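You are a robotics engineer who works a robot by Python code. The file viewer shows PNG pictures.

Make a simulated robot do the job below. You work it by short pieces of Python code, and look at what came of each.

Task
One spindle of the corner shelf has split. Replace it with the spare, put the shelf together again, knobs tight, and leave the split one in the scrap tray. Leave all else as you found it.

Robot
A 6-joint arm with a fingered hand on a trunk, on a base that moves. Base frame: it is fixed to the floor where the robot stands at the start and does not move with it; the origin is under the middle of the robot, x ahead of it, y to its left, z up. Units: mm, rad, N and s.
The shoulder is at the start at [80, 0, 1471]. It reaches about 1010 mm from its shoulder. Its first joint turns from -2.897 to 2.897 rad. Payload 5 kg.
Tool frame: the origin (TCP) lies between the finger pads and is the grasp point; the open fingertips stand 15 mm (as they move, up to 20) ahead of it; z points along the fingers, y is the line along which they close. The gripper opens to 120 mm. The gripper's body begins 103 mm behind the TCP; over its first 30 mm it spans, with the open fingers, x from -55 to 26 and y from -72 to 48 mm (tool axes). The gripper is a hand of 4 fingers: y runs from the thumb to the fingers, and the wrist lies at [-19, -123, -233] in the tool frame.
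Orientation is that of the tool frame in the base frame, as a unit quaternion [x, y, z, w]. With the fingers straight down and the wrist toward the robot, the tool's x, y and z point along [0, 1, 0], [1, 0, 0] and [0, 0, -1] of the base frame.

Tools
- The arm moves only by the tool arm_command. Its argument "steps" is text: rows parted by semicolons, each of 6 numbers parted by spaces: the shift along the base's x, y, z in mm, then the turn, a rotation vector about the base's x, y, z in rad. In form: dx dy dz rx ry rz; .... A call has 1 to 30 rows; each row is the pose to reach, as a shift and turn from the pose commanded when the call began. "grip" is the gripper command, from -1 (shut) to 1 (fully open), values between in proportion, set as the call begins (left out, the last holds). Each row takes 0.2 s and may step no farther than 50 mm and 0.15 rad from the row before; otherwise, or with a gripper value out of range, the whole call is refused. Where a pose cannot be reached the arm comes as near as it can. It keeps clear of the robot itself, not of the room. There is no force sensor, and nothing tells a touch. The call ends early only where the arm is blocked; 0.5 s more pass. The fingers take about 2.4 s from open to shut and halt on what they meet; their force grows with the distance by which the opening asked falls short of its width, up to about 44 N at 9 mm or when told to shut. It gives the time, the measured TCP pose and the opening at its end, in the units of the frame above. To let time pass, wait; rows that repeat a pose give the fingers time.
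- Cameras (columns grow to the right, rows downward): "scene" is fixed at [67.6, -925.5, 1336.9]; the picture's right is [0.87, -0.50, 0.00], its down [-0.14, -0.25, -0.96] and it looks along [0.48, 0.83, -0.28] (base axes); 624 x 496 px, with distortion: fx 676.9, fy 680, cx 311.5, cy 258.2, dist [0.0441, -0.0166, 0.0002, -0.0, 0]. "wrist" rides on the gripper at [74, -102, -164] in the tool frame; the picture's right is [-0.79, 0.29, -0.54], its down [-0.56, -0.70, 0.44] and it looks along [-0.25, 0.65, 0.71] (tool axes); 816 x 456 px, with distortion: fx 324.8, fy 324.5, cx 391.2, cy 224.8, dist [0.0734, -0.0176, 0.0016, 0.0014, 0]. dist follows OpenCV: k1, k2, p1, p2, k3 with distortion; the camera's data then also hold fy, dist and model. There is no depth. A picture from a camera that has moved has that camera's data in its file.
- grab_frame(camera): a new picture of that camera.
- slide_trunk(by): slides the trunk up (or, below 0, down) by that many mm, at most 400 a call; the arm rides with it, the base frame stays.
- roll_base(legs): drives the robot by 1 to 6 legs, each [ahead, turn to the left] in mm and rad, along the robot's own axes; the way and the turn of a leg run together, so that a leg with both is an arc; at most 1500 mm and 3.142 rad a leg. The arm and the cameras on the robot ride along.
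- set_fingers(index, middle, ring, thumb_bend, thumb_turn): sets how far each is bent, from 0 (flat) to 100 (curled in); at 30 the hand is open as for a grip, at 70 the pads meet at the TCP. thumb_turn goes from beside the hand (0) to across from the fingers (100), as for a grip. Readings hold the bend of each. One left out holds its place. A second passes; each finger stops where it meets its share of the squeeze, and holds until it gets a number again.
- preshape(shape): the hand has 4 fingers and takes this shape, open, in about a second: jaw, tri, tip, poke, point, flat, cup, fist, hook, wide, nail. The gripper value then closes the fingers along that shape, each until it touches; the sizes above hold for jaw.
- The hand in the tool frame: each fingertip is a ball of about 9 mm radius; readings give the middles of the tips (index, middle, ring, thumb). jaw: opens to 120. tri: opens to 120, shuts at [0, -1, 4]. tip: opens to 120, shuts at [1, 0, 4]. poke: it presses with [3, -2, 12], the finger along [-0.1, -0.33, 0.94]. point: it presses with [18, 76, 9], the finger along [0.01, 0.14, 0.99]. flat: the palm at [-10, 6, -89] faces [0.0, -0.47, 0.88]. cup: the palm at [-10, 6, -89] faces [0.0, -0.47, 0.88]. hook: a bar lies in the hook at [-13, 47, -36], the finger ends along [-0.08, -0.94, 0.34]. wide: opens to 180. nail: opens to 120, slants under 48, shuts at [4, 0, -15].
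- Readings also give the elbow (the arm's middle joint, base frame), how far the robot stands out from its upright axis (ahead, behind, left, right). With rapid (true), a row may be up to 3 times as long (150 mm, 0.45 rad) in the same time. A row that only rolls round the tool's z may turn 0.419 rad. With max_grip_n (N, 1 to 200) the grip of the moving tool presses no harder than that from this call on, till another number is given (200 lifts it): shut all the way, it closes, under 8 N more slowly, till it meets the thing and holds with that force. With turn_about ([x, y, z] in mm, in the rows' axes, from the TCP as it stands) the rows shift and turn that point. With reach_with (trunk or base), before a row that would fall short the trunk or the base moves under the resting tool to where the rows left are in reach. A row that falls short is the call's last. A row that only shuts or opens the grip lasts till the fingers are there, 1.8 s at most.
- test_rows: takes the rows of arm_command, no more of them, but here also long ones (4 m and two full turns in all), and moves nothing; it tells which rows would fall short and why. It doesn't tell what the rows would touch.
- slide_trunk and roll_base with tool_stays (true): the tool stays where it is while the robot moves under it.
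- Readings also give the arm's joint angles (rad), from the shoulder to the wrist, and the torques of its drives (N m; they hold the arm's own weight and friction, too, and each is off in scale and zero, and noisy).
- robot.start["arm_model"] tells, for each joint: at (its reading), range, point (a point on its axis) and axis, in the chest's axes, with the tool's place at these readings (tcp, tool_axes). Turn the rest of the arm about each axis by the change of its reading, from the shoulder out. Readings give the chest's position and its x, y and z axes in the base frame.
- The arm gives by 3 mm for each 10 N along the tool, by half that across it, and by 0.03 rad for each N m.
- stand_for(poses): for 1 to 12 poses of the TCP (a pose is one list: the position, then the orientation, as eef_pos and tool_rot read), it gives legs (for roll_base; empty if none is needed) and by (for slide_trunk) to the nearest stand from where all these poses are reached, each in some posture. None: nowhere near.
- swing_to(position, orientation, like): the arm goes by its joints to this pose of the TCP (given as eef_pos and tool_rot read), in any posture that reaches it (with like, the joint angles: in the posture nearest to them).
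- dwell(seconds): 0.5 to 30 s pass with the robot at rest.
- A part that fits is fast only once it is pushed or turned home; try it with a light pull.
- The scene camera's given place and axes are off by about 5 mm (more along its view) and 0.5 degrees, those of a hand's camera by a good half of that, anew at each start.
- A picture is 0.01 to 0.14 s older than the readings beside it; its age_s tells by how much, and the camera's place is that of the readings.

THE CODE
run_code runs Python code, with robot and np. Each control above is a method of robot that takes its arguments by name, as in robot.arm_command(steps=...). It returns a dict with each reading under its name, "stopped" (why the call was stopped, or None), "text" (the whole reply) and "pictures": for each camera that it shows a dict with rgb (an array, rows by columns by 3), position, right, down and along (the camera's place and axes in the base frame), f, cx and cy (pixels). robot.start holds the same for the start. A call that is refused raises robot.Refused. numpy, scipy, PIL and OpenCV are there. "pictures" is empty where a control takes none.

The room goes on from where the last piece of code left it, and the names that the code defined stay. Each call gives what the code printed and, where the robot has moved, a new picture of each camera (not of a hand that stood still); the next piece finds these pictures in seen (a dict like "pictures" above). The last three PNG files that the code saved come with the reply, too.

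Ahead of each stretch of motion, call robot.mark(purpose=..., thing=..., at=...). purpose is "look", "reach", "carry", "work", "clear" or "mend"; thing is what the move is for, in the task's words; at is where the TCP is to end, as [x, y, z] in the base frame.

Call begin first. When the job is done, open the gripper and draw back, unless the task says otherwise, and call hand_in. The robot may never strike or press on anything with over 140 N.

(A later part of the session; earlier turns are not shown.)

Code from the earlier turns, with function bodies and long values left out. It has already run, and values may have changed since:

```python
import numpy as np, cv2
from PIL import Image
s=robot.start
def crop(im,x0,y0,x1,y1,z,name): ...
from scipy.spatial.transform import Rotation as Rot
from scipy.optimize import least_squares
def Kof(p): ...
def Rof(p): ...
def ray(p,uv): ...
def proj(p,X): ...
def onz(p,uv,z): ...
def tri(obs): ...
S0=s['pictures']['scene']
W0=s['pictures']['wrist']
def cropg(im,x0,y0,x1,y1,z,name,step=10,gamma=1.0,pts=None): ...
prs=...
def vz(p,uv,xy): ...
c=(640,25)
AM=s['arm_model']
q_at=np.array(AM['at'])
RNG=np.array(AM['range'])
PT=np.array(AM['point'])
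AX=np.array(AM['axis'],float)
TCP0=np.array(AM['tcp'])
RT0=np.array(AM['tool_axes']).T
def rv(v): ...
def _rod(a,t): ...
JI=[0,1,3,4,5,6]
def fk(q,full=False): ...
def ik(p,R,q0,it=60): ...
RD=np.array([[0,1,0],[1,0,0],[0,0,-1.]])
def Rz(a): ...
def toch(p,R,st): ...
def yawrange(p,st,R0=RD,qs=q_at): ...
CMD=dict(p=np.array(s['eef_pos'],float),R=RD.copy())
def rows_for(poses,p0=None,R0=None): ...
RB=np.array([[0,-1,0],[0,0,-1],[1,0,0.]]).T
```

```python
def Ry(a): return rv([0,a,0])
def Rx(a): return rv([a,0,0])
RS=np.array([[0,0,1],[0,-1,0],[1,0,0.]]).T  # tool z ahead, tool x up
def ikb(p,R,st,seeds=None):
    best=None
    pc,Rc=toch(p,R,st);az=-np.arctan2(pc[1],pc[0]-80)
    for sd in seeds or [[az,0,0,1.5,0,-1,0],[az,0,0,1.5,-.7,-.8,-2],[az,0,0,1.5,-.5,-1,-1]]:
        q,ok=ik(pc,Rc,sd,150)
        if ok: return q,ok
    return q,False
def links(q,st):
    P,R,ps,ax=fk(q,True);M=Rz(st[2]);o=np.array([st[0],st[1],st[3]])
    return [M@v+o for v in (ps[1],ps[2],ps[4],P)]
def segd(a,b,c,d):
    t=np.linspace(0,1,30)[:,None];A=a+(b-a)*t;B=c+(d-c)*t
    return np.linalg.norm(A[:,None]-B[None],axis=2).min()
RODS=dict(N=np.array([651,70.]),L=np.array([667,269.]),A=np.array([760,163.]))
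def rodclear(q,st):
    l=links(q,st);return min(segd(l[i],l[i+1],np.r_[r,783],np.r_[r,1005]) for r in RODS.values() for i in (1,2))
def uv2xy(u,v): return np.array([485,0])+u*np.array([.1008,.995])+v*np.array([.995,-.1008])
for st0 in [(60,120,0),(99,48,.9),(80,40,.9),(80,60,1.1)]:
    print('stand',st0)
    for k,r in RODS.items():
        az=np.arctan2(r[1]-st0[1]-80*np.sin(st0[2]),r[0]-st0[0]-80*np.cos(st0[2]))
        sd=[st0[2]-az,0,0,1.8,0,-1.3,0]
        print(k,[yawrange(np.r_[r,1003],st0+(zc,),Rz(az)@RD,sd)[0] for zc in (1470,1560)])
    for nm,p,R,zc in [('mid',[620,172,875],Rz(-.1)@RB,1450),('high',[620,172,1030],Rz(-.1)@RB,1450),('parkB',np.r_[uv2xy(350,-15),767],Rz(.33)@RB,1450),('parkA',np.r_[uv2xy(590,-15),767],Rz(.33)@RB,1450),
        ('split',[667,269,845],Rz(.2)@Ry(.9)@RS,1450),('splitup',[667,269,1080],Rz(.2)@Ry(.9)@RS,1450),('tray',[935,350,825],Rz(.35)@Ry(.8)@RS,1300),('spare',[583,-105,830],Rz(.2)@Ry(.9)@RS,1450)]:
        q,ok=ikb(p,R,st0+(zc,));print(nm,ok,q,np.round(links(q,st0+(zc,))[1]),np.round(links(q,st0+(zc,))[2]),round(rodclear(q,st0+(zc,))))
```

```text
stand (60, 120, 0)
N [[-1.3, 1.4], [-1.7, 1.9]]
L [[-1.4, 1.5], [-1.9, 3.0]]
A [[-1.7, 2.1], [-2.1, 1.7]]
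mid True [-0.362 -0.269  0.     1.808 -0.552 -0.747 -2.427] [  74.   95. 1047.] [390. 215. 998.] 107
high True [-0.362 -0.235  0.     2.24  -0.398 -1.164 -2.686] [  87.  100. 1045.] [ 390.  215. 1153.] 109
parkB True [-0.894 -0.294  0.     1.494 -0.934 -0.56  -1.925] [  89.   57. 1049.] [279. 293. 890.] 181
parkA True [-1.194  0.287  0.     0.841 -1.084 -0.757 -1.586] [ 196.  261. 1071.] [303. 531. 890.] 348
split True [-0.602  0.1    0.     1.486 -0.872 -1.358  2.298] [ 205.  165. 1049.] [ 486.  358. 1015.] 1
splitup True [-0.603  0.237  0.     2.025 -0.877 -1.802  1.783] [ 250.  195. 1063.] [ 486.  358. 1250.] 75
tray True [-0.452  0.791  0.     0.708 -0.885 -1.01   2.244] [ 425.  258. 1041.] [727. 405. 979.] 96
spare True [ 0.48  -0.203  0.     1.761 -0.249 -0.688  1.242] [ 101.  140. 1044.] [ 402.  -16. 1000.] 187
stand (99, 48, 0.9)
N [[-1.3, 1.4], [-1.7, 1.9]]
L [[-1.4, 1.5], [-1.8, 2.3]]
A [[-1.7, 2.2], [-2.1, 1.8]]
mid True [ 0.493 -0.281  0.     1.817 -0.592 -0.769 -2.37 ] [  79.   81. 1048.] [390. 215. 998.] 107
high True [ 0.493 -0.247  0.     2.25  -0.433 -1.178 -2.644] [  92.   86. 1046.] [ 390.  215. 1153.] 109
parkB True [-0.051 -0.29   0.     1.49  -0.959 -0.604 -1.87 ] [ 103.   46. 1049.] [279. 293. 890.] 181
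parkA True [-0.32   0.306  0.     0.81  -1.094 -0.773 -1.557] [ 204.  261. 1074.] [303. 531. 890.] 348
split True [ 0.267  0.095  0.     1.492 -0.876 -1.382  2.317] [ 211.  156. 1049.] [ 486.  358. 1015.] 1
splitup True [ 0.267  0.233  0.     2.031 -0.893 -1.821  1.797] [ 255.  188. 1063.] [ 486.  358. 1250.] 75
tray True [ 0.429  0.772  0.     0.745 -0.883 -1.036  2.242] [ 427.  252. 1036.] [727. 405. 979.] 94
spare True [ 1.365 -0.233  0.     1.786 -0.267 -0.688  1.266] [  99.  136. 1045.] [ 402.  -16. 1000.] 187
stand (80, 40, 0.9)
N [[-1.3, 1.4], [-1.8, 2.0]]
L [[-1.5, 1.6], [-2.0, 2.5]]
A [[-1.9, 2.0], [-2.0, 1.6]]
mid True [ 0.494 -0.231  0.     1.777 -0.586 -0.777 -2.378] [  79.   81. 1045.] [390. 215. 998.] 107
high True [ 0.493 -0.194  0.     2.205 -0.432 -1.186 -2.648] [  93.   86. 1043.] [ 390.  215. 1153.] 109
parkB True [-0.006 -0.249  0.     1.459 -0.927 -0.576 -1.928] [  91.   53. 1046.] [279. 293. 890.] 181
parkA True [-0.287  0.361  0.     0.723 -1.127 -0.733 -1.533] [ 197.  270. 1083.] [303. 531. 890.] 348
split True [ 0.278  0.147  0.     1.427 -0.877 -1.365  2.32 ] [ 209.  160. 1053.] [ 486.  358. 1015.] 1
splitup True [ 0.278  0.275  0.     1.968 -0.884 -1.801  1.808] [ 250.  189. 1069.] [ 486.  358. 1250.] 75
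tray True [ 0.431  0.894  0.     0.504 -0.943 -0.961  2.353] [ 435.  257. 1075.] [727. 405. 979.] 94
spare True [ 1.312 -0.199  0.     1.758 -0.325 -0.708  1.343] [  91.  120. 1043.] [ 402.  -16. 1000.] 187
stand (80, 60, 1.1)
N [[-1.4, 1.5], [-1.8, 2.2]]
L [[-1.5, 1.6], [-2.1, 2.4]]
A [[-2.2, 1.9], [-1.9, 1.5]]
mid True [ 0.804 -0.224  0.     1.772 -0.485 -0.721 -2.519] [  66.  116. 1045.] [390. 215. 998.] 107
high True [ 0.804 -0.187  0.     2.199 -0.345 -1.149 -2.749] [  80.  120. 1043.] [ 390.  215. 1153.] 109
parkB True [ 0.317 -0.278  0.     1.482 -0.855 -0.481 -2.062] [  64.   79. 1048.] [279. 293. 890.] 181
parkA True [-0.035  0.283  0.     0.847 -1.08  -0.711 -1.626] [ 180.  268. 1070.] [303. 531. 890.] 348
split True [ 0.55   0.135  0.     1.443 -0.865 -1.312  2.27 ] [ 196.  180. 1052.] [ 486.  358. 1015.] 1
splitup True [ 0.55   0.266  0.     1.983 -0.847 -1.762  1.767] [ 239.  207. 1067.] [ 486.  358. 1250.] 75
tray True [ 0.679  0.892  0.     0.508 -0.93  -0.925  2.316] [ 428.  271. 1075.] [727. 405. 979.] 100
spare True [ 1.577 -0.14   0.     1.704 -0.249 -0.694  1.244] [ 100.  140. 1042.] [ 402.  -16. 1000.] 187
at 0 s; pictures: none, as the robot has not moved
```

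```python
import pickle,time
OBS=[];LAST={}
CAM_T=np.array([74.,-102,-164])
def tpose(r): return np.array(r['eef_pos'],float),Rot.from_quat(r['tool_rot']).as_matrix()
def show(r,extra=()):
    print({k:r.get(k) for k in ('time','stopped','eef_pos','tool_rot','width','bend','joint angles')+tuple(extra)})
def keep(r):
    global LAST
    LAST=dict(LAST);LAST.update({k:v for k,v in r.items() if k!='pictures'});return r
def snap(tag,n=3,cams=('wrist','scene')):
    o=dict(tag=tag)
    for c in cams:
        rs=[robot.grab_frame(camera=c) for i in range(n)]
        p=dict(rs[-1]['pictures'][c]);p['rgb']=np.mean([x['pictures'][c]['rgb'] for x in rs],0).round().astype(np.uint8);o[c]=p
        keep(rs[-1])
    o['r']=dict(LAST);OBS.append(o);return o
keep(s)
o=snap('start');print(robot.grab_frame(camera='wrist')['text'])
robot.mark(purpose='reach',thing='knob of the corner shelf',at=[651,70,1003])
r=keep(robot.roll_base(legs=[[103,0.9]],tool_stays=True));print(r['text'])
o=snap('afterbase')
r=keep(robot.slide_trunk(by=88));print(r['text'])
o=snap('aftertrunk')
```

```text
taken
time: 7.8
eef_pos: [458.4, 549.1, 1112.2]
tool_rot: [0.713, 0.701, 0.0, 0.0]
width: 119.8
shape: jaw
bend: [30.0, 30.0, 30.0, 30.0, 97.0]
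fingertips: [[7.7, 67.7, 4.4], [-14.2, 68.6, 5.1], [-36.6, 69.1, -0.7], [0.2, -69.1, 1.6]]
joint angles: [-0.267, 0.449, 0.0, 1.95, -0.66, -2.011, 0.756]
joint torques: [0.33, 26.12, -0.38, 6.17, -0.58, 1.52, 0.02]
elbow: [226.7, 296.3, 1121.1]
trunk travel left (down, up): [-750.0, 90.0]
robot x, y, heading: [91.4, 40.1, 0.878]
stands out: [688.0, 296.0, 338.0, 338.0]
chest position: [90.8, 42.1, 1470.5]
chest axes: [[0.637, 0.7709, -0.0002], [-0.7709, 0.637, 0.0001], [0.0002, 0.0001, 1.0]]
time: 9.5
eef_pos: [457.9, 550.0, 1199.7]
tool_rot: [0.713, 0.701, 0.0, 0.0]
width: 119.8
shape: jaw
bend: [30.0, 30.0, 30.0, 30.0, 97.0]
fingertips: [[7.7, 67.7, 4.4], [-14.2, 68.6, 5.1], [-36.6, 69.1, -0.7], [0.2, -69.1, 1.6]]
joint angles: [-0.267, 0.449, 0.0, 1.95, -0.66, -2.011, 0.757]
joint torques: [0.22, 26.51, -0.42, 7.16, -0.75, 1.29, -0.05]
elbow: [227.4, 297.6, 1209.3]
trunk travel left (down, up): [-838.0, 2.0]
robot x, y, heading: [91.4, 40.1, 0.878]
stands out: [688.0, 296.0, 338.0, 338.0]
chest position: [90.3, 43.0, 1558.2]
chest axes: [[0.6373, 0.7706, -0.0003], [-0.7706, 0.6373, 0.0], [0.0002, 0.0002, 1.0]]
at 9 s; pictures: scene, wrist
```

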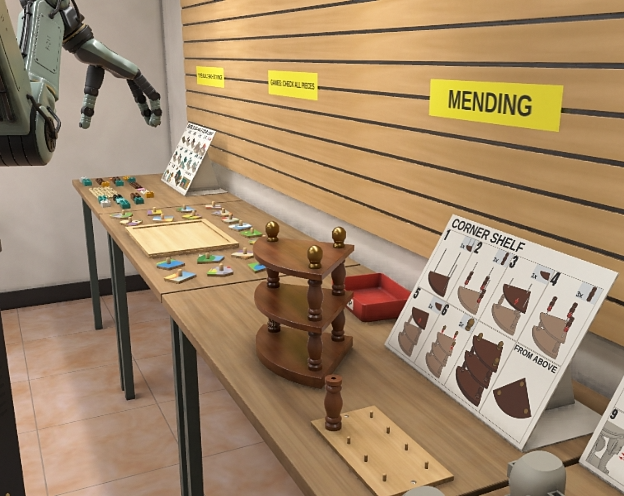

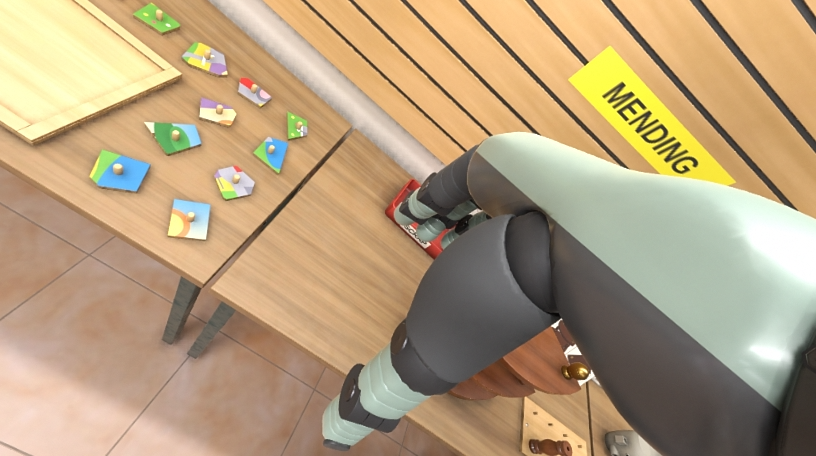

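```python
def stand():
    c=LAST['chest position'];a=LAST['chest axes'][0];return (c[0],c[1],np.arctan2(a[1],a[0]),c[2])
def here(): return tpose(LAST)
def path(way,p0,R0,vs=42.,vr=.135,smooth=0,ease=True):
    # way: list of (p,R); returns rows of poses along the polyline, corners rounded by smooth (mm)
    P=[np.array(p0,float)]+[np.array(p,float) for p,R in way];Rs=[R0]+[R for p,R in way]
    dp=[P[0]];dR=[Rs[0]]
    for i in range(len(way)):
        w=Rot.from_matrix(Rs[i+1]@Rs[i].T).as_rotvec()
        n=int(max(np.linalg.norm(P[i+1]-P[i])/2,np.linalg.norm(w)/.007,1))
        for k in range(1,n+1): dp.append(P[i]+(P[i+1]-P[i])*k/n);dR.append(rv(w*k/n)@Rs[i])
    dp=np.array(dp)
    if smooth and len(dp)>4:
        h=int(smooth/2);d2=dp.copy()
        for i in range(len(dp)):
            k=min(h,i,len(dp)-1-i);d2[i]=dp[i-k:i+k+1].mean(0)
        dp=d2
    return resample(dp,dR,vs,vr,ease)
def resample(dp,dR,vs=42.,vr=.135,ease=True):
    dp=np.array(dp);RR=Rot.from_matrix(np.array(dR))
    da=(RR[1:]*RR[:-1].inv()).magnitude()
    c=np.r_[0,np.cumsum(np.maximum(np.maximum(np.linalg.norm(np.diff(dp,axis=0),axis=1)/vs,da/vr),1e-9))]
    T=c[-1]
    if ease and T>1.5:
        n=int(np.ceil(T+1));w=np.ones(n);w[0]=w[-1]=.5
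    else: n=max(1,int(np.ceil(T)));w=np.ones(n)
    ts=np.cumsum(w)/w.sum()*T;out=[]
    for t in ts:
        i=min(max(np.searchsorted(c,t),1),len(c)-1);f=np.clip((t-c[i-1])/(c[i]-c[i-1]),0,1)
        w_=(RR[i]*RR[i-1].inv()).as_rotvec()
        out.append((dp[i-1]+(dp[i]-dp[i-1])*f,rv(w_*f)@dR[i-1]))
    return out
def follow(poses,verbose=True):
    st=stand();q=np.array(LAST['joint angles']);Q=[];bad=0
    for p,R in poses:
        q2,ok=ik(*toch(p,R,st),q,40);bad+=(not ok) or np.abs(q2-q).max()>.6;q=q2;Q.append(q)
    Q=np.array(Q)
    if verbose: print('rows',len(poses),'bad',bad,'margin',np.round(np.minimum(Q-RNG[:,0],RNG[:,1]-Q).min(0)[JI],2),'qend',Q[-1])
    return Q,bad
def run(poses,base=None,test=True,**kw):
    p0,R0=here() if base is None else base
    r=None
    for i in range(0,len(poses),30):
        ch=poses[i:i+30];st=rows_for(ch,p0,R0)
        if test:
            t=robot.test_rows(steps=st)['text']
            if not t.startswith('every row'): print('TEST:',t);return None
        r=keep(robot.arm_command(steps=st,**kw));kw.pop('grip',None)
        if r['stopped']: print('STOPPED',r['stopped']);break
        p0,R0=ch[-1]
    p,R=here();print('t',r['time'],'pos',p,'err',np.round(p-poses[-1][0],1),np.round(Rot.from_matrix(R@poses[-1][1].T).as_rotvec(),4),'w',r['width'],'bend',r['bend'])
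    return r
def go(way,vs=42.,vr=.135,smooth=0,**kw):
    return run(path(way,*here(),vs,vr,smooth),**kw)
r=keep(robot.preshape(shape='tri'));print(r['text'])
ps=path([([550,200,1170],Rz(-.1)@RD),([560,30,1140],Rz(-.3)@RD)],*here(),smooth=60);follow(ps)
r=run(ps,grip=0.1);print(r['text'])
o=snap('appr1')
```

```text
time: 10.4
eef_pos: [456.7, 548.6, 1200.0]
tool_rot: [0.713, 0.701, 0.0, 0.0]
width: 118.3
shape: tri
bend: [31.0, 30.0, 94.0, 30.0, 97.0]
fingertips: [[10.7, 67.9, 4.5], [-10.6, 68.9, 4.4], [-32.7, -8.0, -62.9], [-0.1, -70.4, 1.9]]
joint angles: [-0.267, 0.45, 0.0, 1.95, -0.66, -2.012, 0.756]
joint torques: [-0.17, 26.51, 0.88, 6.62, -0.67, 1.41, -0.16]
elbow: [227.4, 297.6, 1209.3]
trunk travel left (down, up): [-838.0, 2.0]
robot x, y, heading: [91.4, 40.1, 0.878]
stands out: [690.0, 296.0, 338.0, 338.0]
chest position: [90.0, 42.6, 1558.2]
chest axes: [[0.6373, 0.7706, 0.0001], [-0.7706, 0.6373, -0.0001], [-0.0001, 0.0, 1.0]]
rows 14 bad 4 margin [1.79 1.15 0.12 2.21 0.   2.27] qend [ 1.068  0.004  0.     2.385 -0.069 -1.746  0.077]
t 13.7 pos [ 560.9   28.3 1141.8] err [ 0.9 -1.7  1.8] [ 0.002 -0.003 -0.001] w 65.5 bend [48.0, 48.0, 95.0, 48.0, 100.0]
time: 13.7
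eef_pos: [560.9, 28.3, 1141.8]
tool_rot: [0.805, 0.593, 0.002, 0.0]
width: 65.5
shape: tri
bend: [48.0, 48.0, 95.0, 48.0, 100.0]
fingertips: [[11.5, 40.5, 5.2], [-10.8, 41.3, 5.4], [-32.5, -8.1, -64.4], [0.1, -43.6, 2.7]]
joint angles: [1.073, 0.007, 0.0, 2.384, -0.063, -1.745, 0.077]
joint torques: [0.09, 13.13, 0.37, 7.29, -0.09, 1.8, -0.12]
elbow: [182.4, 94.6, 1151.6]
joints allow a turn about the tool's z of: [0.698, -1.047]
trunk travel left (down, up): [-838.0, 2.0]
robot x, y, heading: [91.4, 40.1, 0.878]
stands out: [339.0, 296.0, 338.0, 456.0]
chest position: [90.3, 42.7, 1558.2]
chest axes: [[0.6373, 0.7706, -0.0001], [-0.7706, 0.6373, 0.0001], [0.0001, 0.0, 1.0]]
at 14 s; pictures: scene, wrist
```

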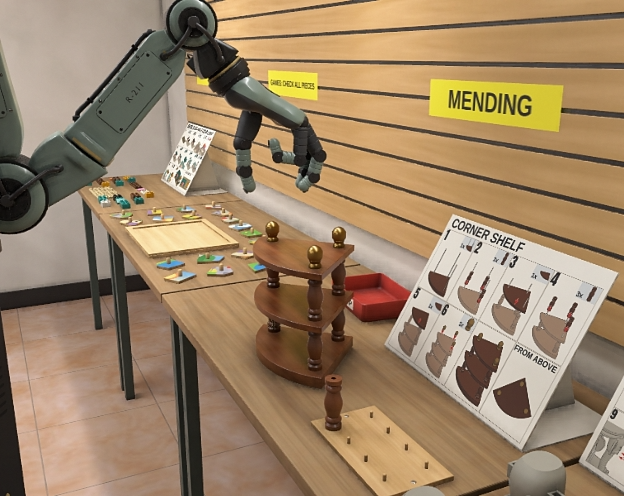

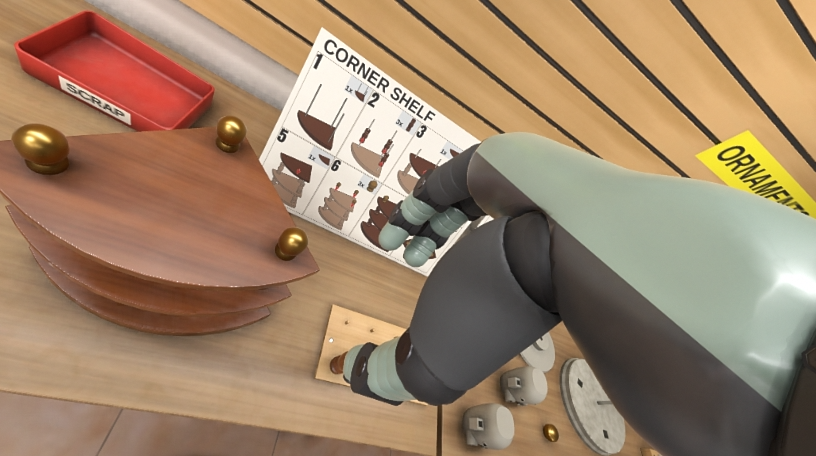

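```python
CMD=dict(p=np.array([560.6,29.0,1141.0]),R=Rz(-.3)@RD)
ERR=[]
def run(poses,test=True,quiet=False,**kw):
    r=None
    for i in range(0,len(poses),30):
        ch=poses[i:i+30];st=rows_for(ch)
        if test:
            t=robot.test_rows(steps=st)['text']
            if not t.startswith('every row'): print('TEST:',t);return None
        r=keep(robot.arm_command(steps=st,**kw));kw.pop('grip',None)
        CMD['p'],CMD['R']=np.array(ch[-1][0],float),ch[-1][1]
        if r['stopped']: print('STOPPED',r['stopped'],r['text']);break
    p,R=here();e=np.r_[p-CMD['p'],Rot.from_matrix(R@CMD['R'].T).as_rotvec()];ERR.append((CMD['p'].copy(),e))
    if not quiet: print('t',r['time'],'pos',p,'err',np.round(e[:3],1),np.round(e[3:],3),'w',r['width'],'bend',r['bend'],'zc',r['chest position'][2])
    return r
def go(way,vs=42.,vr=.135,smooth=0,hold=0,**kw):
    ps=path(way,CMD['p'],CMD['R'],vs,vr,smooth);return run(ps+[ps[-1]]*hold,**kw)
_snap=snap
def snap(tag,n=3,cams=('wrist','scene')):
    o=_snap(tag,n,cams);o['cmd']=(CMD['p'].copy(),CMD['R'].copy());return o
OBS[-1]['cmd']=(CMD['p'].copy(),CMD['R'].copy())
r=go([([615,50,1100],Rz(-1.0)@RD)]);o=snap('appr2')
Image.fromarray(o['wrist']['rgb']).save('a.png')
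r=go([([651,70,1065],Rz(-1.6)@RD)]);o=snap('appr3');print(r['text'])
```

```text
t 15.3 pos [ 613.5   51.6 1098.7] err [-1.5  1.6 -1.3] [-0.003 -0.003 -0.001] w 65.5 bend [48.0, 48.0, 95.0, 48.0, 100.0] zc 1558.2
TEST: would fall short: row 6 (row 6: joint 5 at its end (1 is at the shoulder); short by 5.0 mm and 0.07 rad; no clear posture reaches the last pose from here; it does with the base 100.0 mm ahead and 0.0 to the left; it does with the tool turned by [0.175, -0.192, 0.0] rad about the base axes; with reach_with the robot looks for a place from which the rows are in reach)
fingertips at the last pose, as now bent (base frame): [[661.0, 29.0, 1060.0], [639.0, 30.0, 1060.0], [619.0, 81.0, 1129.0], [653.0, 115.0, 1061.0]]
Traceback (most recent call last):
  File "code10", line 25, in <module>
    r=go([([651,70,1065],Rz(-1.6)@RD)]);o=snap('appr3');print(r['text'])
                                                              ~^^^^^^^^
TypeError: 'NoneType' object is not subscriptable
at 15 s; pictures: scene, wrist, a.png
```

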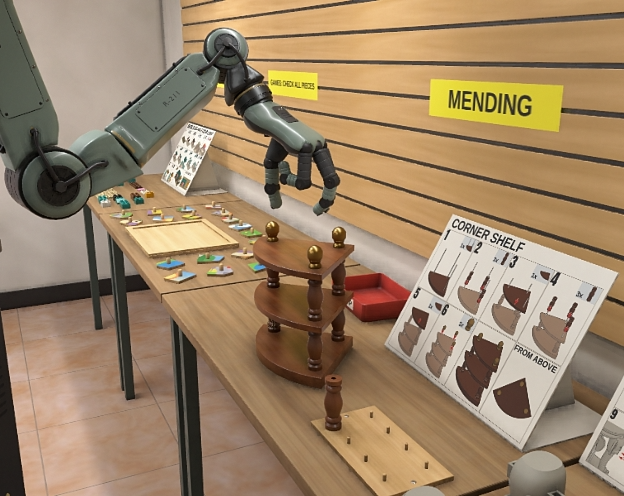

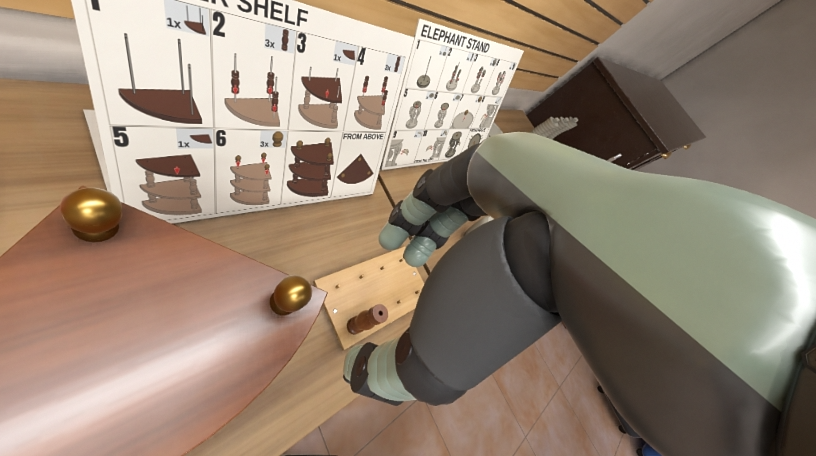

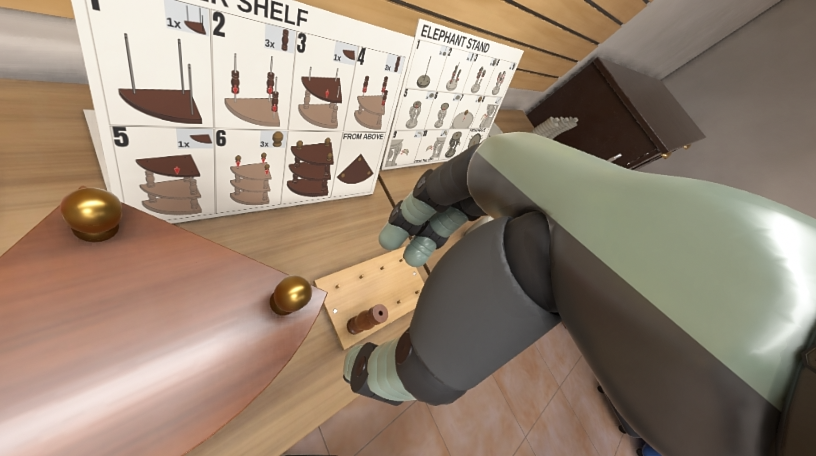

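```python
def ob(tag): return [o for o in OBS if o['tag']==tag][-1]
print(tri([(ob('appr1')['wrist'],(292,241.5)),(ob('appr2')['wrist'],(293,292.5)),(S0,(314.5,255))]))
print(tri([(ob('appr1')['wrist'],(231,130.5)),(ob('appr2')['wrist'],(92,210)),(S0,(338.5,234.5))]))
print(tri([(ob('appr1')['wrist'],(40.5,145)),(S0,(272,229))]))
r=go([([650,68,1045],Rz(-1.5)@RD)]);o=snap('appr3');print(r['text'])
```

```text
(array([ 650.656,   64.444, 1002.475]), [array([-1.1,  0.6]), array([0.5, 2.4]), array([ 1.6, -0.6])])
(array([ 756.15 ,  153.733, 1005.752]), [array([-1.5, -0.7]), array([2.4, 2.7]), array([ 1. , -0.4])])
(array([ 663.964,  258.199, 1005.757]), [array([-2.7,  2. ]), array([ 1. , -0.4])])
t 16.8 pos [ 648.    68.2 1044.7] err [-2.   0.2 -0.3] [-0.006 -0.     0.001] w 65.5 bend [48.0, 48.0, 95.0, 48.0, 100.0] zc 1558.8
time: 16.8
eef_pos: [648.0, 68.2, 1044.7]
tool_rot: [0.999, 0.036, 0.0, 0.003]
width: 65.5
shape: tri
bend: [48.0, 48.0, 95.0, 48.0, 100.0]
fingertips: [[10.5, 42.4, 5.5], [-10.8, 41.3, 5.4], [-32.5, -8.1, -64.4], [0.1, -43.6, 2.7]]
joint angles: [0.7, 0.305, 0.0, 1.66, -0.703, -1.944, 1.407]
joint torques: [0.57, 24.37, 0.28, 7.35, -1.02, 0.35, 0.08]
elbow: [297.4, 133.8, 1181.6]
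joints allow a turn about the tool's z of: [0.0, -3.142]
trunk travel left (down, up): [-838.0, 2.0]
robot x, y, heading: [91.4, 40.1, 0.878]
stands out: [532.0, 296.0, 338.0, 478.0]
chest position: [89.3, 42.3, 1558.8]
chest axes: [[0.6373, 0.7706, 0.0001], [-0.7706, 0.6373, 0.0001], [0.0, -0.0001, 1.0]]
at 17 s; pictures: scene, wrist
```

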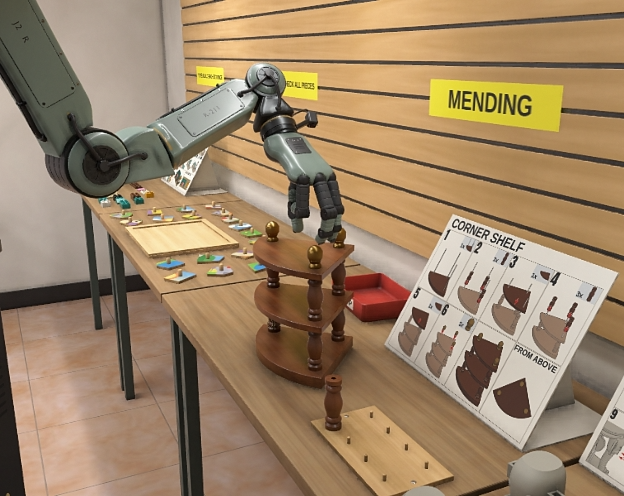

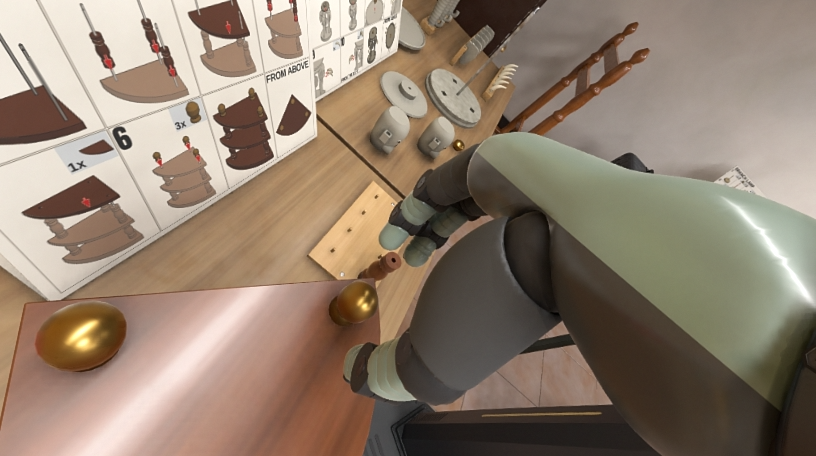

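```python
a1,a2,a3=ob('appr1'),ob('appr2'),ob('appr3')
cropg(a1['wrist']['rgb'],180,100,450,400,4,'a.png',20)
cropg(a2['wrist']['rgb'],220,170,450,370,5,'b.png',20)
cropg(a3['wrist']['rgb'],280,120,450,350,5,'c.png',20)
```

```text
at 17 s; pictures: a.png, b.png, c.png
```

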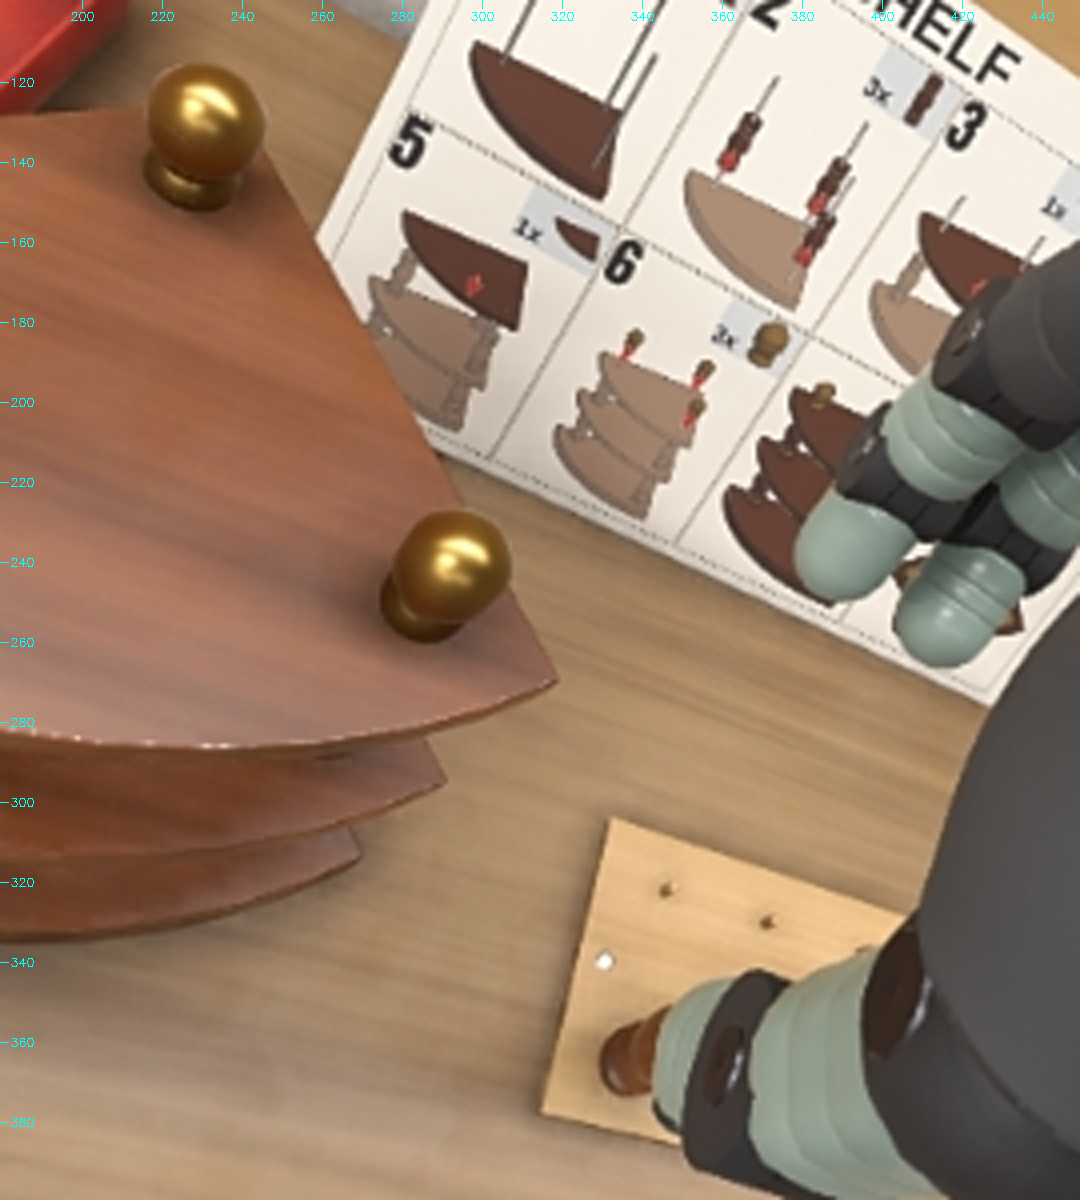

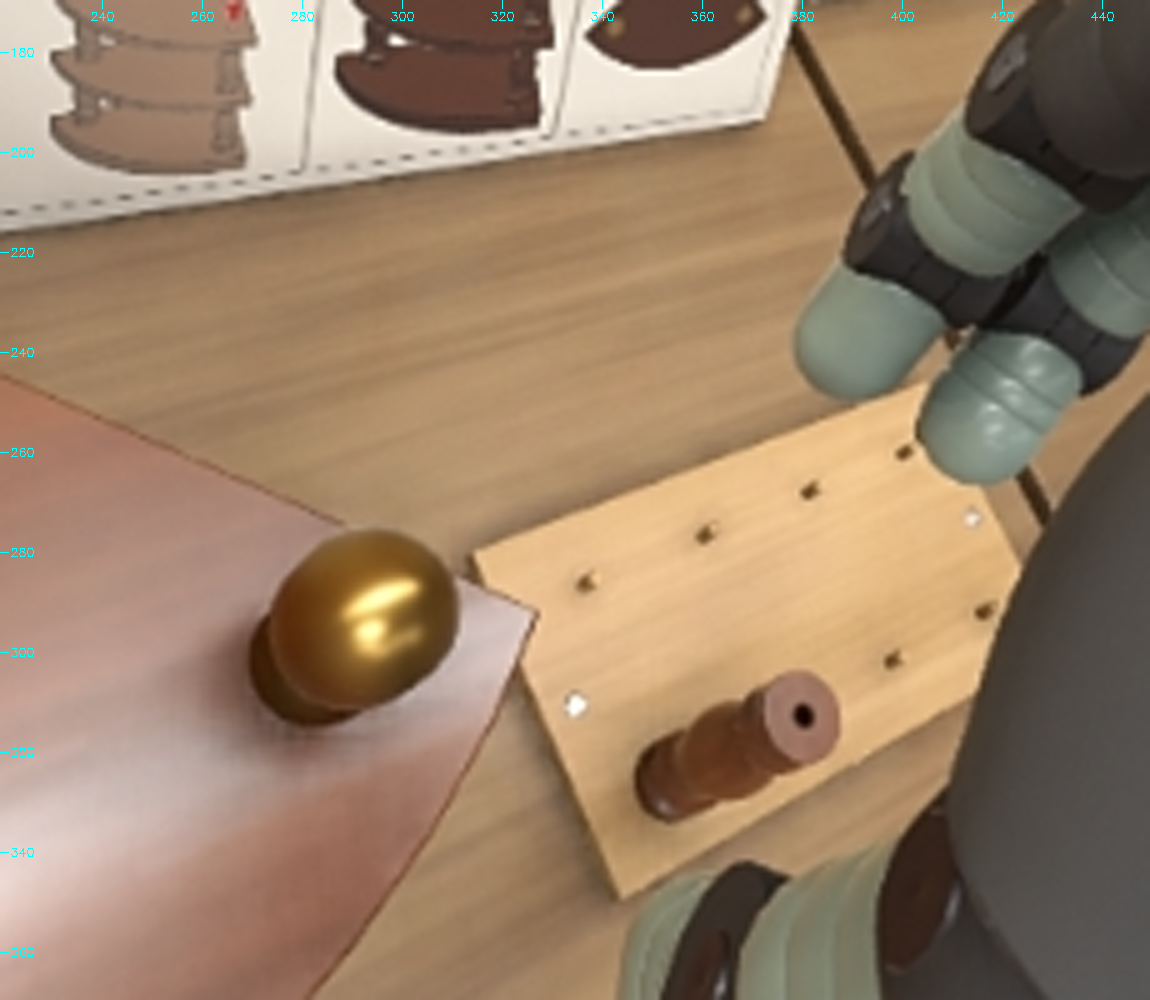

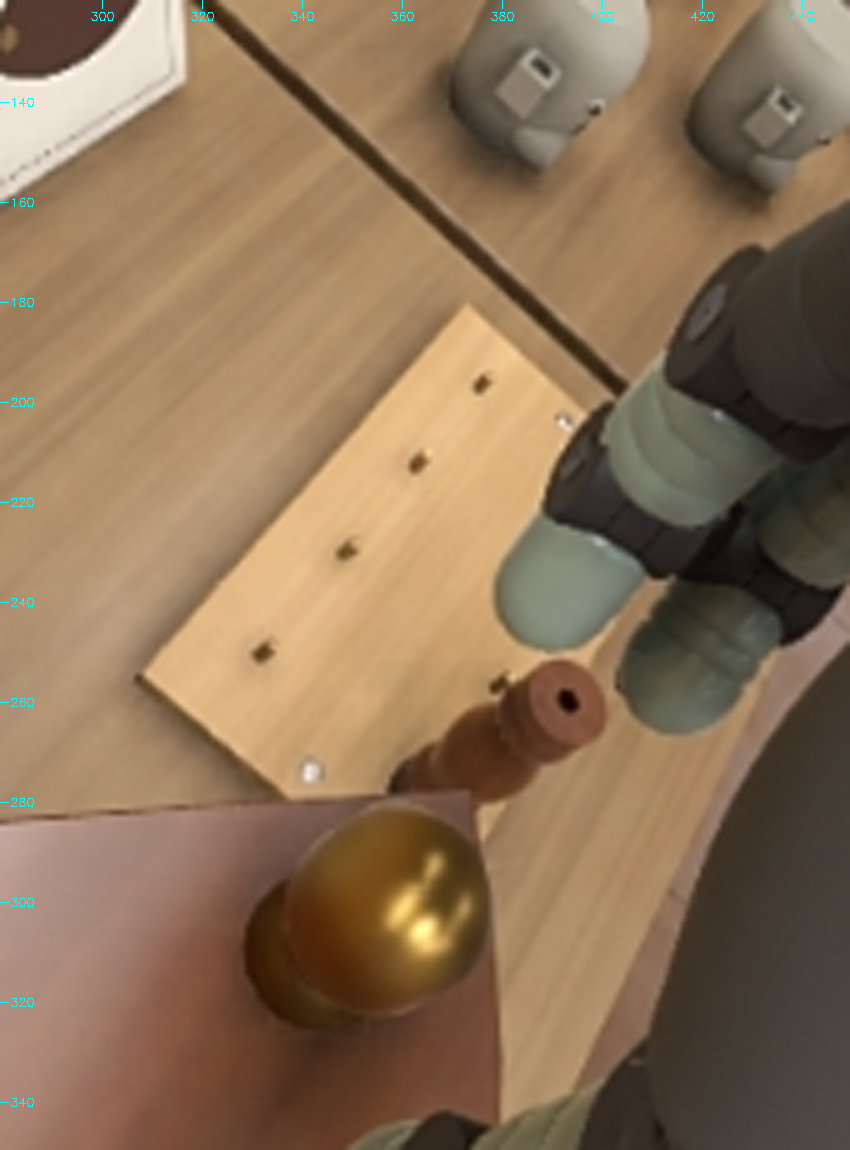

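```python
from scipy.ndimage import map_coordinates,gaussian_filter
PAR={};SIG={};PRI={}
def addp(k,v,sig=None):
    PAR[k]=np.atleast_1d(np.array(v,float)).copy();PRI[k]=PAR[k].copy();SIG[k]=None if sig is None else np.ones(len(PAR[k]))*sig
addp('wt',[0,0,0],3.);addp('wr',[0,0,0],.005);addp('st',[0,0,0],[5,5,8]);addp('sr',[0,0,0],.009)
# nominal camera in the tool frame, averaged
_w=[(Rot.from_quat(o['r']['tool_rot']).as_matrix(),o) for o in OBS]
RCT=Rot.from_matrix(np.array([R.T@Rof(o['wrist']).T for R,o in _w])).mean().as_matrix()
PCT=np.mean([R.T@(o['wrist']['position']-np.array(o['r']['eef_pos'])) for R,o in _w],0);print(RCT,PCT)
def toolof(tag,P=PAR):
    o=ob(tag)
    if 'tool' not in o:
        R=Rof(o['wrist']).T@RCT.T;o['tool']=(np.array(o['wrist']['position'])-R@PCT,R)
    p,R=o['tool'];d=P.get('v_'+tag)
    if d is not None: return p+d[:3],rv(d[3:])@R
    return p,R
def cam(v,P=PAR):
    tag,c=v;p=ob(tag)[c]
    if c=='scene':
        R=Rof(p);return np.array(p['position'])+R.T@P['st'],rv(P['sr'])@R,p
    tp,tR=toolof(tag,P);return tp+tR@(PCT+P['wt']),rv(P['wr'])@(tR@RCT).T,p
def prj(C,X):
    o,R,p=C;Xc=(np.atleast_2d(X)-o)@R.T;z=np.maximum(Xc[:,2],1);x=Xc[:,0]/z;y=Xc[:,1]/z;k1,k2,p1,p2,k3=p['dist'];r2=x*x+y*y;f=1+k1*r2+k2*r2*r2
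    u=np.c_[p['f']*(x*f+2*p1*x*y+p2*(r2+2*x*x))+p['cx'],p['fy']*(y*f+p1*(r2+2*y*y)+2*p2*x*y)+p['cy']]
    u[(r2>3)|(Xc[:,2]<5)]=-1e4;return u
def cd(v):
    o,R,p=cam(v);d=dict(p);d.update(position=o,right=R[0],down=R[1],along=R[2]);return d
def addview(tag,sp=.8,sr=.002): addp('v_'+tag,np.zeros(6),[sp]*3+[sr]*3)
def ell_sil(c,ax,o,n=36,R=np.eye(3)):
    A=R*np.array(ax);oc=np.linalg.solve(A,o-c);d=np.linalg.norm(oc);w=oc/d
    u=np.cross(w,[0.01,0.02,1]);u/=np.linalg.norm(u);v=np.cross(w,u);t=np.arange(n)*2*np.pi/n
    X=w/d+np.sqrt(1-1/d**2)*(np.cos(t)[:,None]*u+np.sin(t)[:,None]*v);T=-np.sin(t)[:,None]*u+np.cos(t)[:,None]*v
    return c+X@A.T,T@A.T
def seg(a,b,n,m=.04):
    t=np.linspace(m,1-m,n)[:,None];a=np.array(a,float);b=np.array(b,float);return a+(b-a)*t,np.tile(b-a,(n,1))
def cat(L): return np.vstack([l[0] for l in L]),np.vstack([l[1] for l in L])
def img_of(v):
    p=ob(v[0])[v[1]]
    if 'g' not in p: p['g']=gaussian_filter(p['rgb'].astype(np.float32),(.6,.6,0))
    return p['g']
def measure(v,X,T,rng,thr=5,vis=None):
    C=cam(v);u=prj(C,X);u2=prj(C,X+T/np.linalg.norm(T,axis=1)[:,None]*.3);t=u2-u;t/=np.linalg.norm(t,axis=1)[:,None]+1e-9;n=np.c_[-t[:,1],t[:,0]]
    im=img_of(v);H,W=im.shape[:2];ss=np.arange(-rng-.5,rng+.51,.25)
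    S=0
    for dt in(-1,0,1):
        G=u[:,None]+n[:,None]*ss[None,:,None]+t[:,None]*dt*.8
        S=S+np.stack([map_coordinates(im[...,c],[G[...,1],G[...,0]],order=1,mode='nearest') for c in range(3)],-1)/3
    g=np.linalg.norm(S[:,4:]-S[:,:-4],axis=2);sm=ss[2:-2]
    k=(g*np.exp(-.5*(sm/(rng*1.0))**2)).argmax(1);ok=(u[:,0]>3)&(u[:,0]<W-4)&(u[:,1]>3)&(u[:,1]<H-4);off=np.zeros(len(u))
    for i in range(len(u)):
        j=k[i]
        while 0<j<len(sm)-1 and max(g[i,j-1],g[i,j+1])>g[i,j]: j+=1 if g[i,j+1]>g[i,j-1] else -1
        if j in(0,len(sm)-1) or g[i,j]<thr: ok[i]=False;continue
        lo,hi=max(j-4,0),min(j+5,len(sm));w=np.maximum(g[i,lo:hi]-.7*g[i,j],0);off[i]=(w*sm[lo:hi]).sum()/w.sum()
    if vis is not None: ok&=vis(v,X,u)
    return u+n*off[:,None],n,ok
def solve(free,points=(),edges=(),extra=None,rngs=(3,2,1.5),verbose=True):
    sl={};i=0
    for k in free: sl[k]=slice(i,i+len(PAR[k]));i+=len(PAR[k])
    def un(x):
        P=dict(PAR)
        for k in free:P[k]=x[sl[k]]
        return P
    for rng in (rngs if edges else (0,)):
        M=[]
        for e in edges:
            X,T=e['f'](PAR,cam(e['v'])[0]);M.append(measure(e['v'],X,T,rng*e.get('k',1),e.get('thr',5),e.get('vis')))
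        def res(x,split=False):
            P=un(x);Cs={};out=[]
            def C(v):
                if v not in Cs: Cs[v]=cam(v,P)
                return Cs[v]
            for v,f,uv,sg in points: out.append((prj(C(v),f(P))[0]-uv)/sg)
            for e,(u,n,ok) in zip(edges,M):
                X,T=e['f'](P,C(e['v'])[0]);out.append(((prj(C(e['v']),X[ok])-u[ok])*n[ok]).sum(1)/e.get('s',.7))
            if split: return out
            out=[np.sign(r)*np.sqrt(4*np.log1p(r*r/4)) if j<len(points) else np.sign(r)*np.sqrt(np.log1p(r*r)) for j,r in enumerate(out)]
            for k in free:
                if SIG[k] is not None: out.append((P[k]-PRI[k])/SIG[k])
            if extra: out.append(extra(P))
            return np.concatenate(out)
        x0=np.concatenate([PAR[k] for k in free]);R=least_squares(res,x0,x_scale='jac',max_nfev=25)
        for k in free:PAR[k]=R.x[sl[k]].copy()
    sd=np.sqrt(np.diag(np.linalg.pinv(R.jac.T@R.jac)));out=res(R.x,True)
    if verbose:
        for k in free: print(k,np.round(PAR[k],4),'+-',np.round(sd[sl[k]],3))
        bad=[(p[0],p[2],np.round(r*p[3],1)) for p,r in zip(points,out) if np.abs(r).max()>2]
        if points: print('pt rms',np.sqrt(np.mean([np.mean((r*p[3])**2) for p,r in zip(points,out)])),bad)
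        if edges: print('edge',[(len(r),round(float(np.median(np.abs(r)))*e.get('s',.7),2) if len(r) else 0) for e,r in zip(edges,out[len(points):])])
    return M if edges else None
PTS=[]
def pt(name,init,obs,sg=.5):
    if name not in PAR: addp(name,init)
    for v,uv in obs: PTS.append((v,(lambda P,n=name:P[n]),np.array(uv,float),sg))
SC=('start','scene');V0=('start','wrist');V1=('appr1','wrist');V2=('appr2','wrist');V3=('appr3','wrist')
for t in('start','appr1','appr2','appr3'): addview(t)
pt('cT',[640,25,979],[(SC,(321.4,273.9)),(V1,(319,269.5)),(V2,(327.3,292.1)),(V3,(373.7,277.7))])
pt('cM',[640,25,881],[(SC,(321.4,327.4)),(V1,(291,294.8)),(V0,(579.6,390.6))])
pt('cB',[640,25,783],[(SC,(321.2,377.6)),(V1,(269.8,312.8)),(V0,(534.4,393))])
pt('BL',[680,-80,768],[(SC,(373.9,404.9)),(V1,(332.3,304)),(V2,(314.5,279.9)),(V3,(308.1,254.9)),(V0,(561,396))])
pt('FL',[560,-72,768],[(SC,(310.2,421.1)),(V1,(314.8,377.8)),(V2,(344.1,349.3))])
pt('BR',[662,-301,768],[(SC,(453.5,475.1)),(V3,(373.1,180.3))])
pt('s1',[621,-86,768],[(SC,(345.8,415.5)),(V1,(330.5,339.8)),(V2,(334.7,310.5)),(V3,(341.7,273.7)),(V0,(564.6,427))],.4)
pt('s2',[600,-290,768],[(SC,(413.1,481.8)),(V2,(414.1,273.1)),(V3,(392.3,203.7))],.4)
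pt('hole',[585,-103,853],[(SC,(332.9,377.8)),(V2,(380.3,312.5)),(V3,(393.1,259.5)),(V0,(615,453.5))],.4)
pt('kN',[651,65,1002],[(SC,(314.5,253.4)),(V1,(292.5,241)),(V2,(292.3,293.5)),(V3,(357.1,301.5))],.8)
pt('kA',[756,154,1002],[(SC,(338.5,234.2)),(V1,(231,129.8)),(V2,(92,210))],.8)
pt('kL',[664,258,1002],[(SC,(271.9,228.6)),(V1,(40.5,145))],1.)
for i,(a,b) in enumerate(prs[:7]): pt('pz%d'%i,tri([(S0,a),(W0,b)])[0],[(SC,a),(V0,b)],.8)
PN=[k for k in PAR if SIG[k] is None]
solve(['wt','wr','st','sr','v_start','v_appr1','v_appr2','v_appr3']+PN,PTS)
tp,tR=toolof('appr3');print(prj(cam(V3),tp+np.array([[11,41.3,5.4],[-10.8,41.3,5.4],[0,-43.6,2.7]])@tR.T))
```

```text
[[-0.789 -0.56  -0.253]
 [ 0.288 -0.701  0.653]
 [-0.543  0.442  0.714]] [  74.677 -101.32  -162.574]
wt [-0.191  1.623 -0.908] +- [1.348 1.559 2.8  ]
wr [0.002 0.001 0.002] +- [0.003 0.003 0.002]
st [0.816 2.058 5.023] +- [3.622 3.983 5.825]
sr [-0.    -0.004 -0.   ] +- [0.003 0.003 0.004]
v_start [-0.024  0.069 -0.162  0.    -0.     0.001] +- [0.766 0.79  0.774 0.002 0.002 0.002]
v_appr1 [-0.208  0.133  0.194  0.     0.001 -0.001] +- [0.709 0.729 0.726 0.002 0.002 0.002]
v_appr2 [ 0.487 -0.542  0.14  -0.001 -0.001  0.001] +- [0.571 0.602 0.701 0.002 0.002 0.002]
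v_appr3 [-0.29   0.323 -0.107  0.001 -0.    -0.001] +- [0.709 0.72  0.748 0.002 0.002 0.002]
cT [642.169  21.616 977.816] +- [1.179 1.108 3.162]
cM [642.844  21.078 879.998] +- [1.299 1.241 3.457]
cB [643.615  22.028 783.295] +- [1.429 1.322 3.714]
BL [684.489 -82.672 767.622] +- [1.434 1.378 3.872]
FL [565.754 -72.482 766.274] +- [1.395 1.302 3.765]
BR [ 665.956 -302.445  767.278] +- [1.822 2.01  3.968]
s1 [624.535 -88.853 767.578] +- [1.355 1.286 3.771]
s2 [ 607.611 -285.486  766.423] +- [1.614 1.814 3.884]
hole [ 587.725 -106.231  852.538] +- [1.285 1.295 3.447]
kN [ 653.152   62.656 1002.18 ] +- [1.218 1.182 3.196]
kA [ 760.777  152.468 1002.789] +- [1.727 1.486 3.652]
kL [ 669.077  258.973 1002.581] +- [2.198 2.254 4.272]
pz0 [654.138 880.176 785.328] +- [3.595 3.889 6.233]
pz1 [642.173 755.547 786.544] +- [3.076 2.702 5.508]
pz2 [757.151 746.477 787.26 ] +- [3.576 2.832 5.45 ]
pz3 [768.196 871.196 785.81 ] +- [4.217 3.852 6.084]
pz4 [881.88  860.251 787.573] +- [4.706 3.854 5.968]
pz5 [903.898 951.969 777.52 ] +- [5.357 4.824 6.46 ]
pz6 [556.984 672.518 757.377] +- [2.566 2.193 5.211]
pt rms 0.25099431879956824 [(('start', 'scene'), array([161. , 293.6]), array([-1.8,  0.4]))]
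[[390.325 240.319]
 [414.223 256.939]
 [362.71  367.494]]
at 17 s; pictures: none, as the robot has not moved
```

```python
def overlay(v,box,z,Xs=(),uvs=None,gamma=1.0,step=20):
    x0,y0,x1,y1=[int(b) for b in box];im=ob(v[0])[v[1]]['rgb']
    pad=cv2.copyMakeBorder(im,200,200,200,200,cv2.BORDER_CONSTANT)[y0+200:y1+200,x0+200:x1+200]
    a=(np.clip(pad/255.,0,1)**gamma*255).astype(np.uint8);a=np.ascontiguousarray(cv2.resize(a,None,fx=z,fy=z,interpolation=cv2.INTER_CUBIC))
    cols=[(0,255,0),(255,0,255),(0,200,255),(255,255,0)]
    L=[prj(cam(v),X) for X in Xs]+([] if uvs is None else list(uvs))
    for j,U in enumerate(L):
        for q in U:
            if np.all(np.abs(q)<3000): cv2.circle(a,(int(((q[0]-x0+.5)*z-.5)*16),int(((q[1]-y0+.5)*z-.5)*16)),20,cols[j%4],-1,cv2.LINE_AA,4)
    if step:
        for x in range((x0//step+1)*step,x1,step):
            X=int((x-x0+.5)*z);cv2.line(a,(X,0),(X,8),(0,255,255),1);cv2.putText(a,str(x),(X-12,20),0,.4,(0,255,255),1)
        for y in range((y0//step+1)*step,y1,step):
            Y=int((y-y0+.5)*z);cv2.line(a,(0,Y),(8,Y),(0,255,255),1);cv2.putText(a,str(y),(10,Y+4),0,.4,(0,255,255),1)
    return a
def around(v,X,w,h=None):
    u=prj(cam(v),X)[0];h=h or w;return (int(u[0]-w/2),int(u[1]-h/2),int(u[0]-w/2)+w,int(u[1]-h/2)+h)
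def save(ims,name='a.png'):
    H=max(i.shape[0] for i in ims);Image.fromarray(np.hstack([cv2.copyMakeBorder(i,0,H-i.shape[0],0,4,cv2.BORDER_CONSTANT) for i in ims])).save(name)
def tips(tag,P=PAR):
    tp,tR=toolof(tag,P);return tp+np.array(ob(tag)['r']['fingertips'])@tR.T
ims=[]
for t in('appr1','appr2','appr3'):
    v=(t,'scene');ims.append(overlay(v,around(v,toolof(t)[0]+[0,0,25],90,80),5,[np.vstack([ell_sil(c,[9]*3,cam(v)[0],14)[0] for c in tips(t)[[0,1,3]]])]))
save(ims)
save([overlay(v,(370,210,440,275),8,[np.vstack([ell_sil(c,[9]*3,cam(v)[0],20)[0] for c in tips(v[0])[[0,1,3]]])]) for v in (V2,)]+[overlay(V0,(310,395,380,456),8,[np.vstack([ell_sil(c,[9]*3,cam(V0)[0],20)[0] for c in tips('start')[[0,1,3]]])])],'b.png')
```

```text
at 17 s; pictures: a.png, b.png
```

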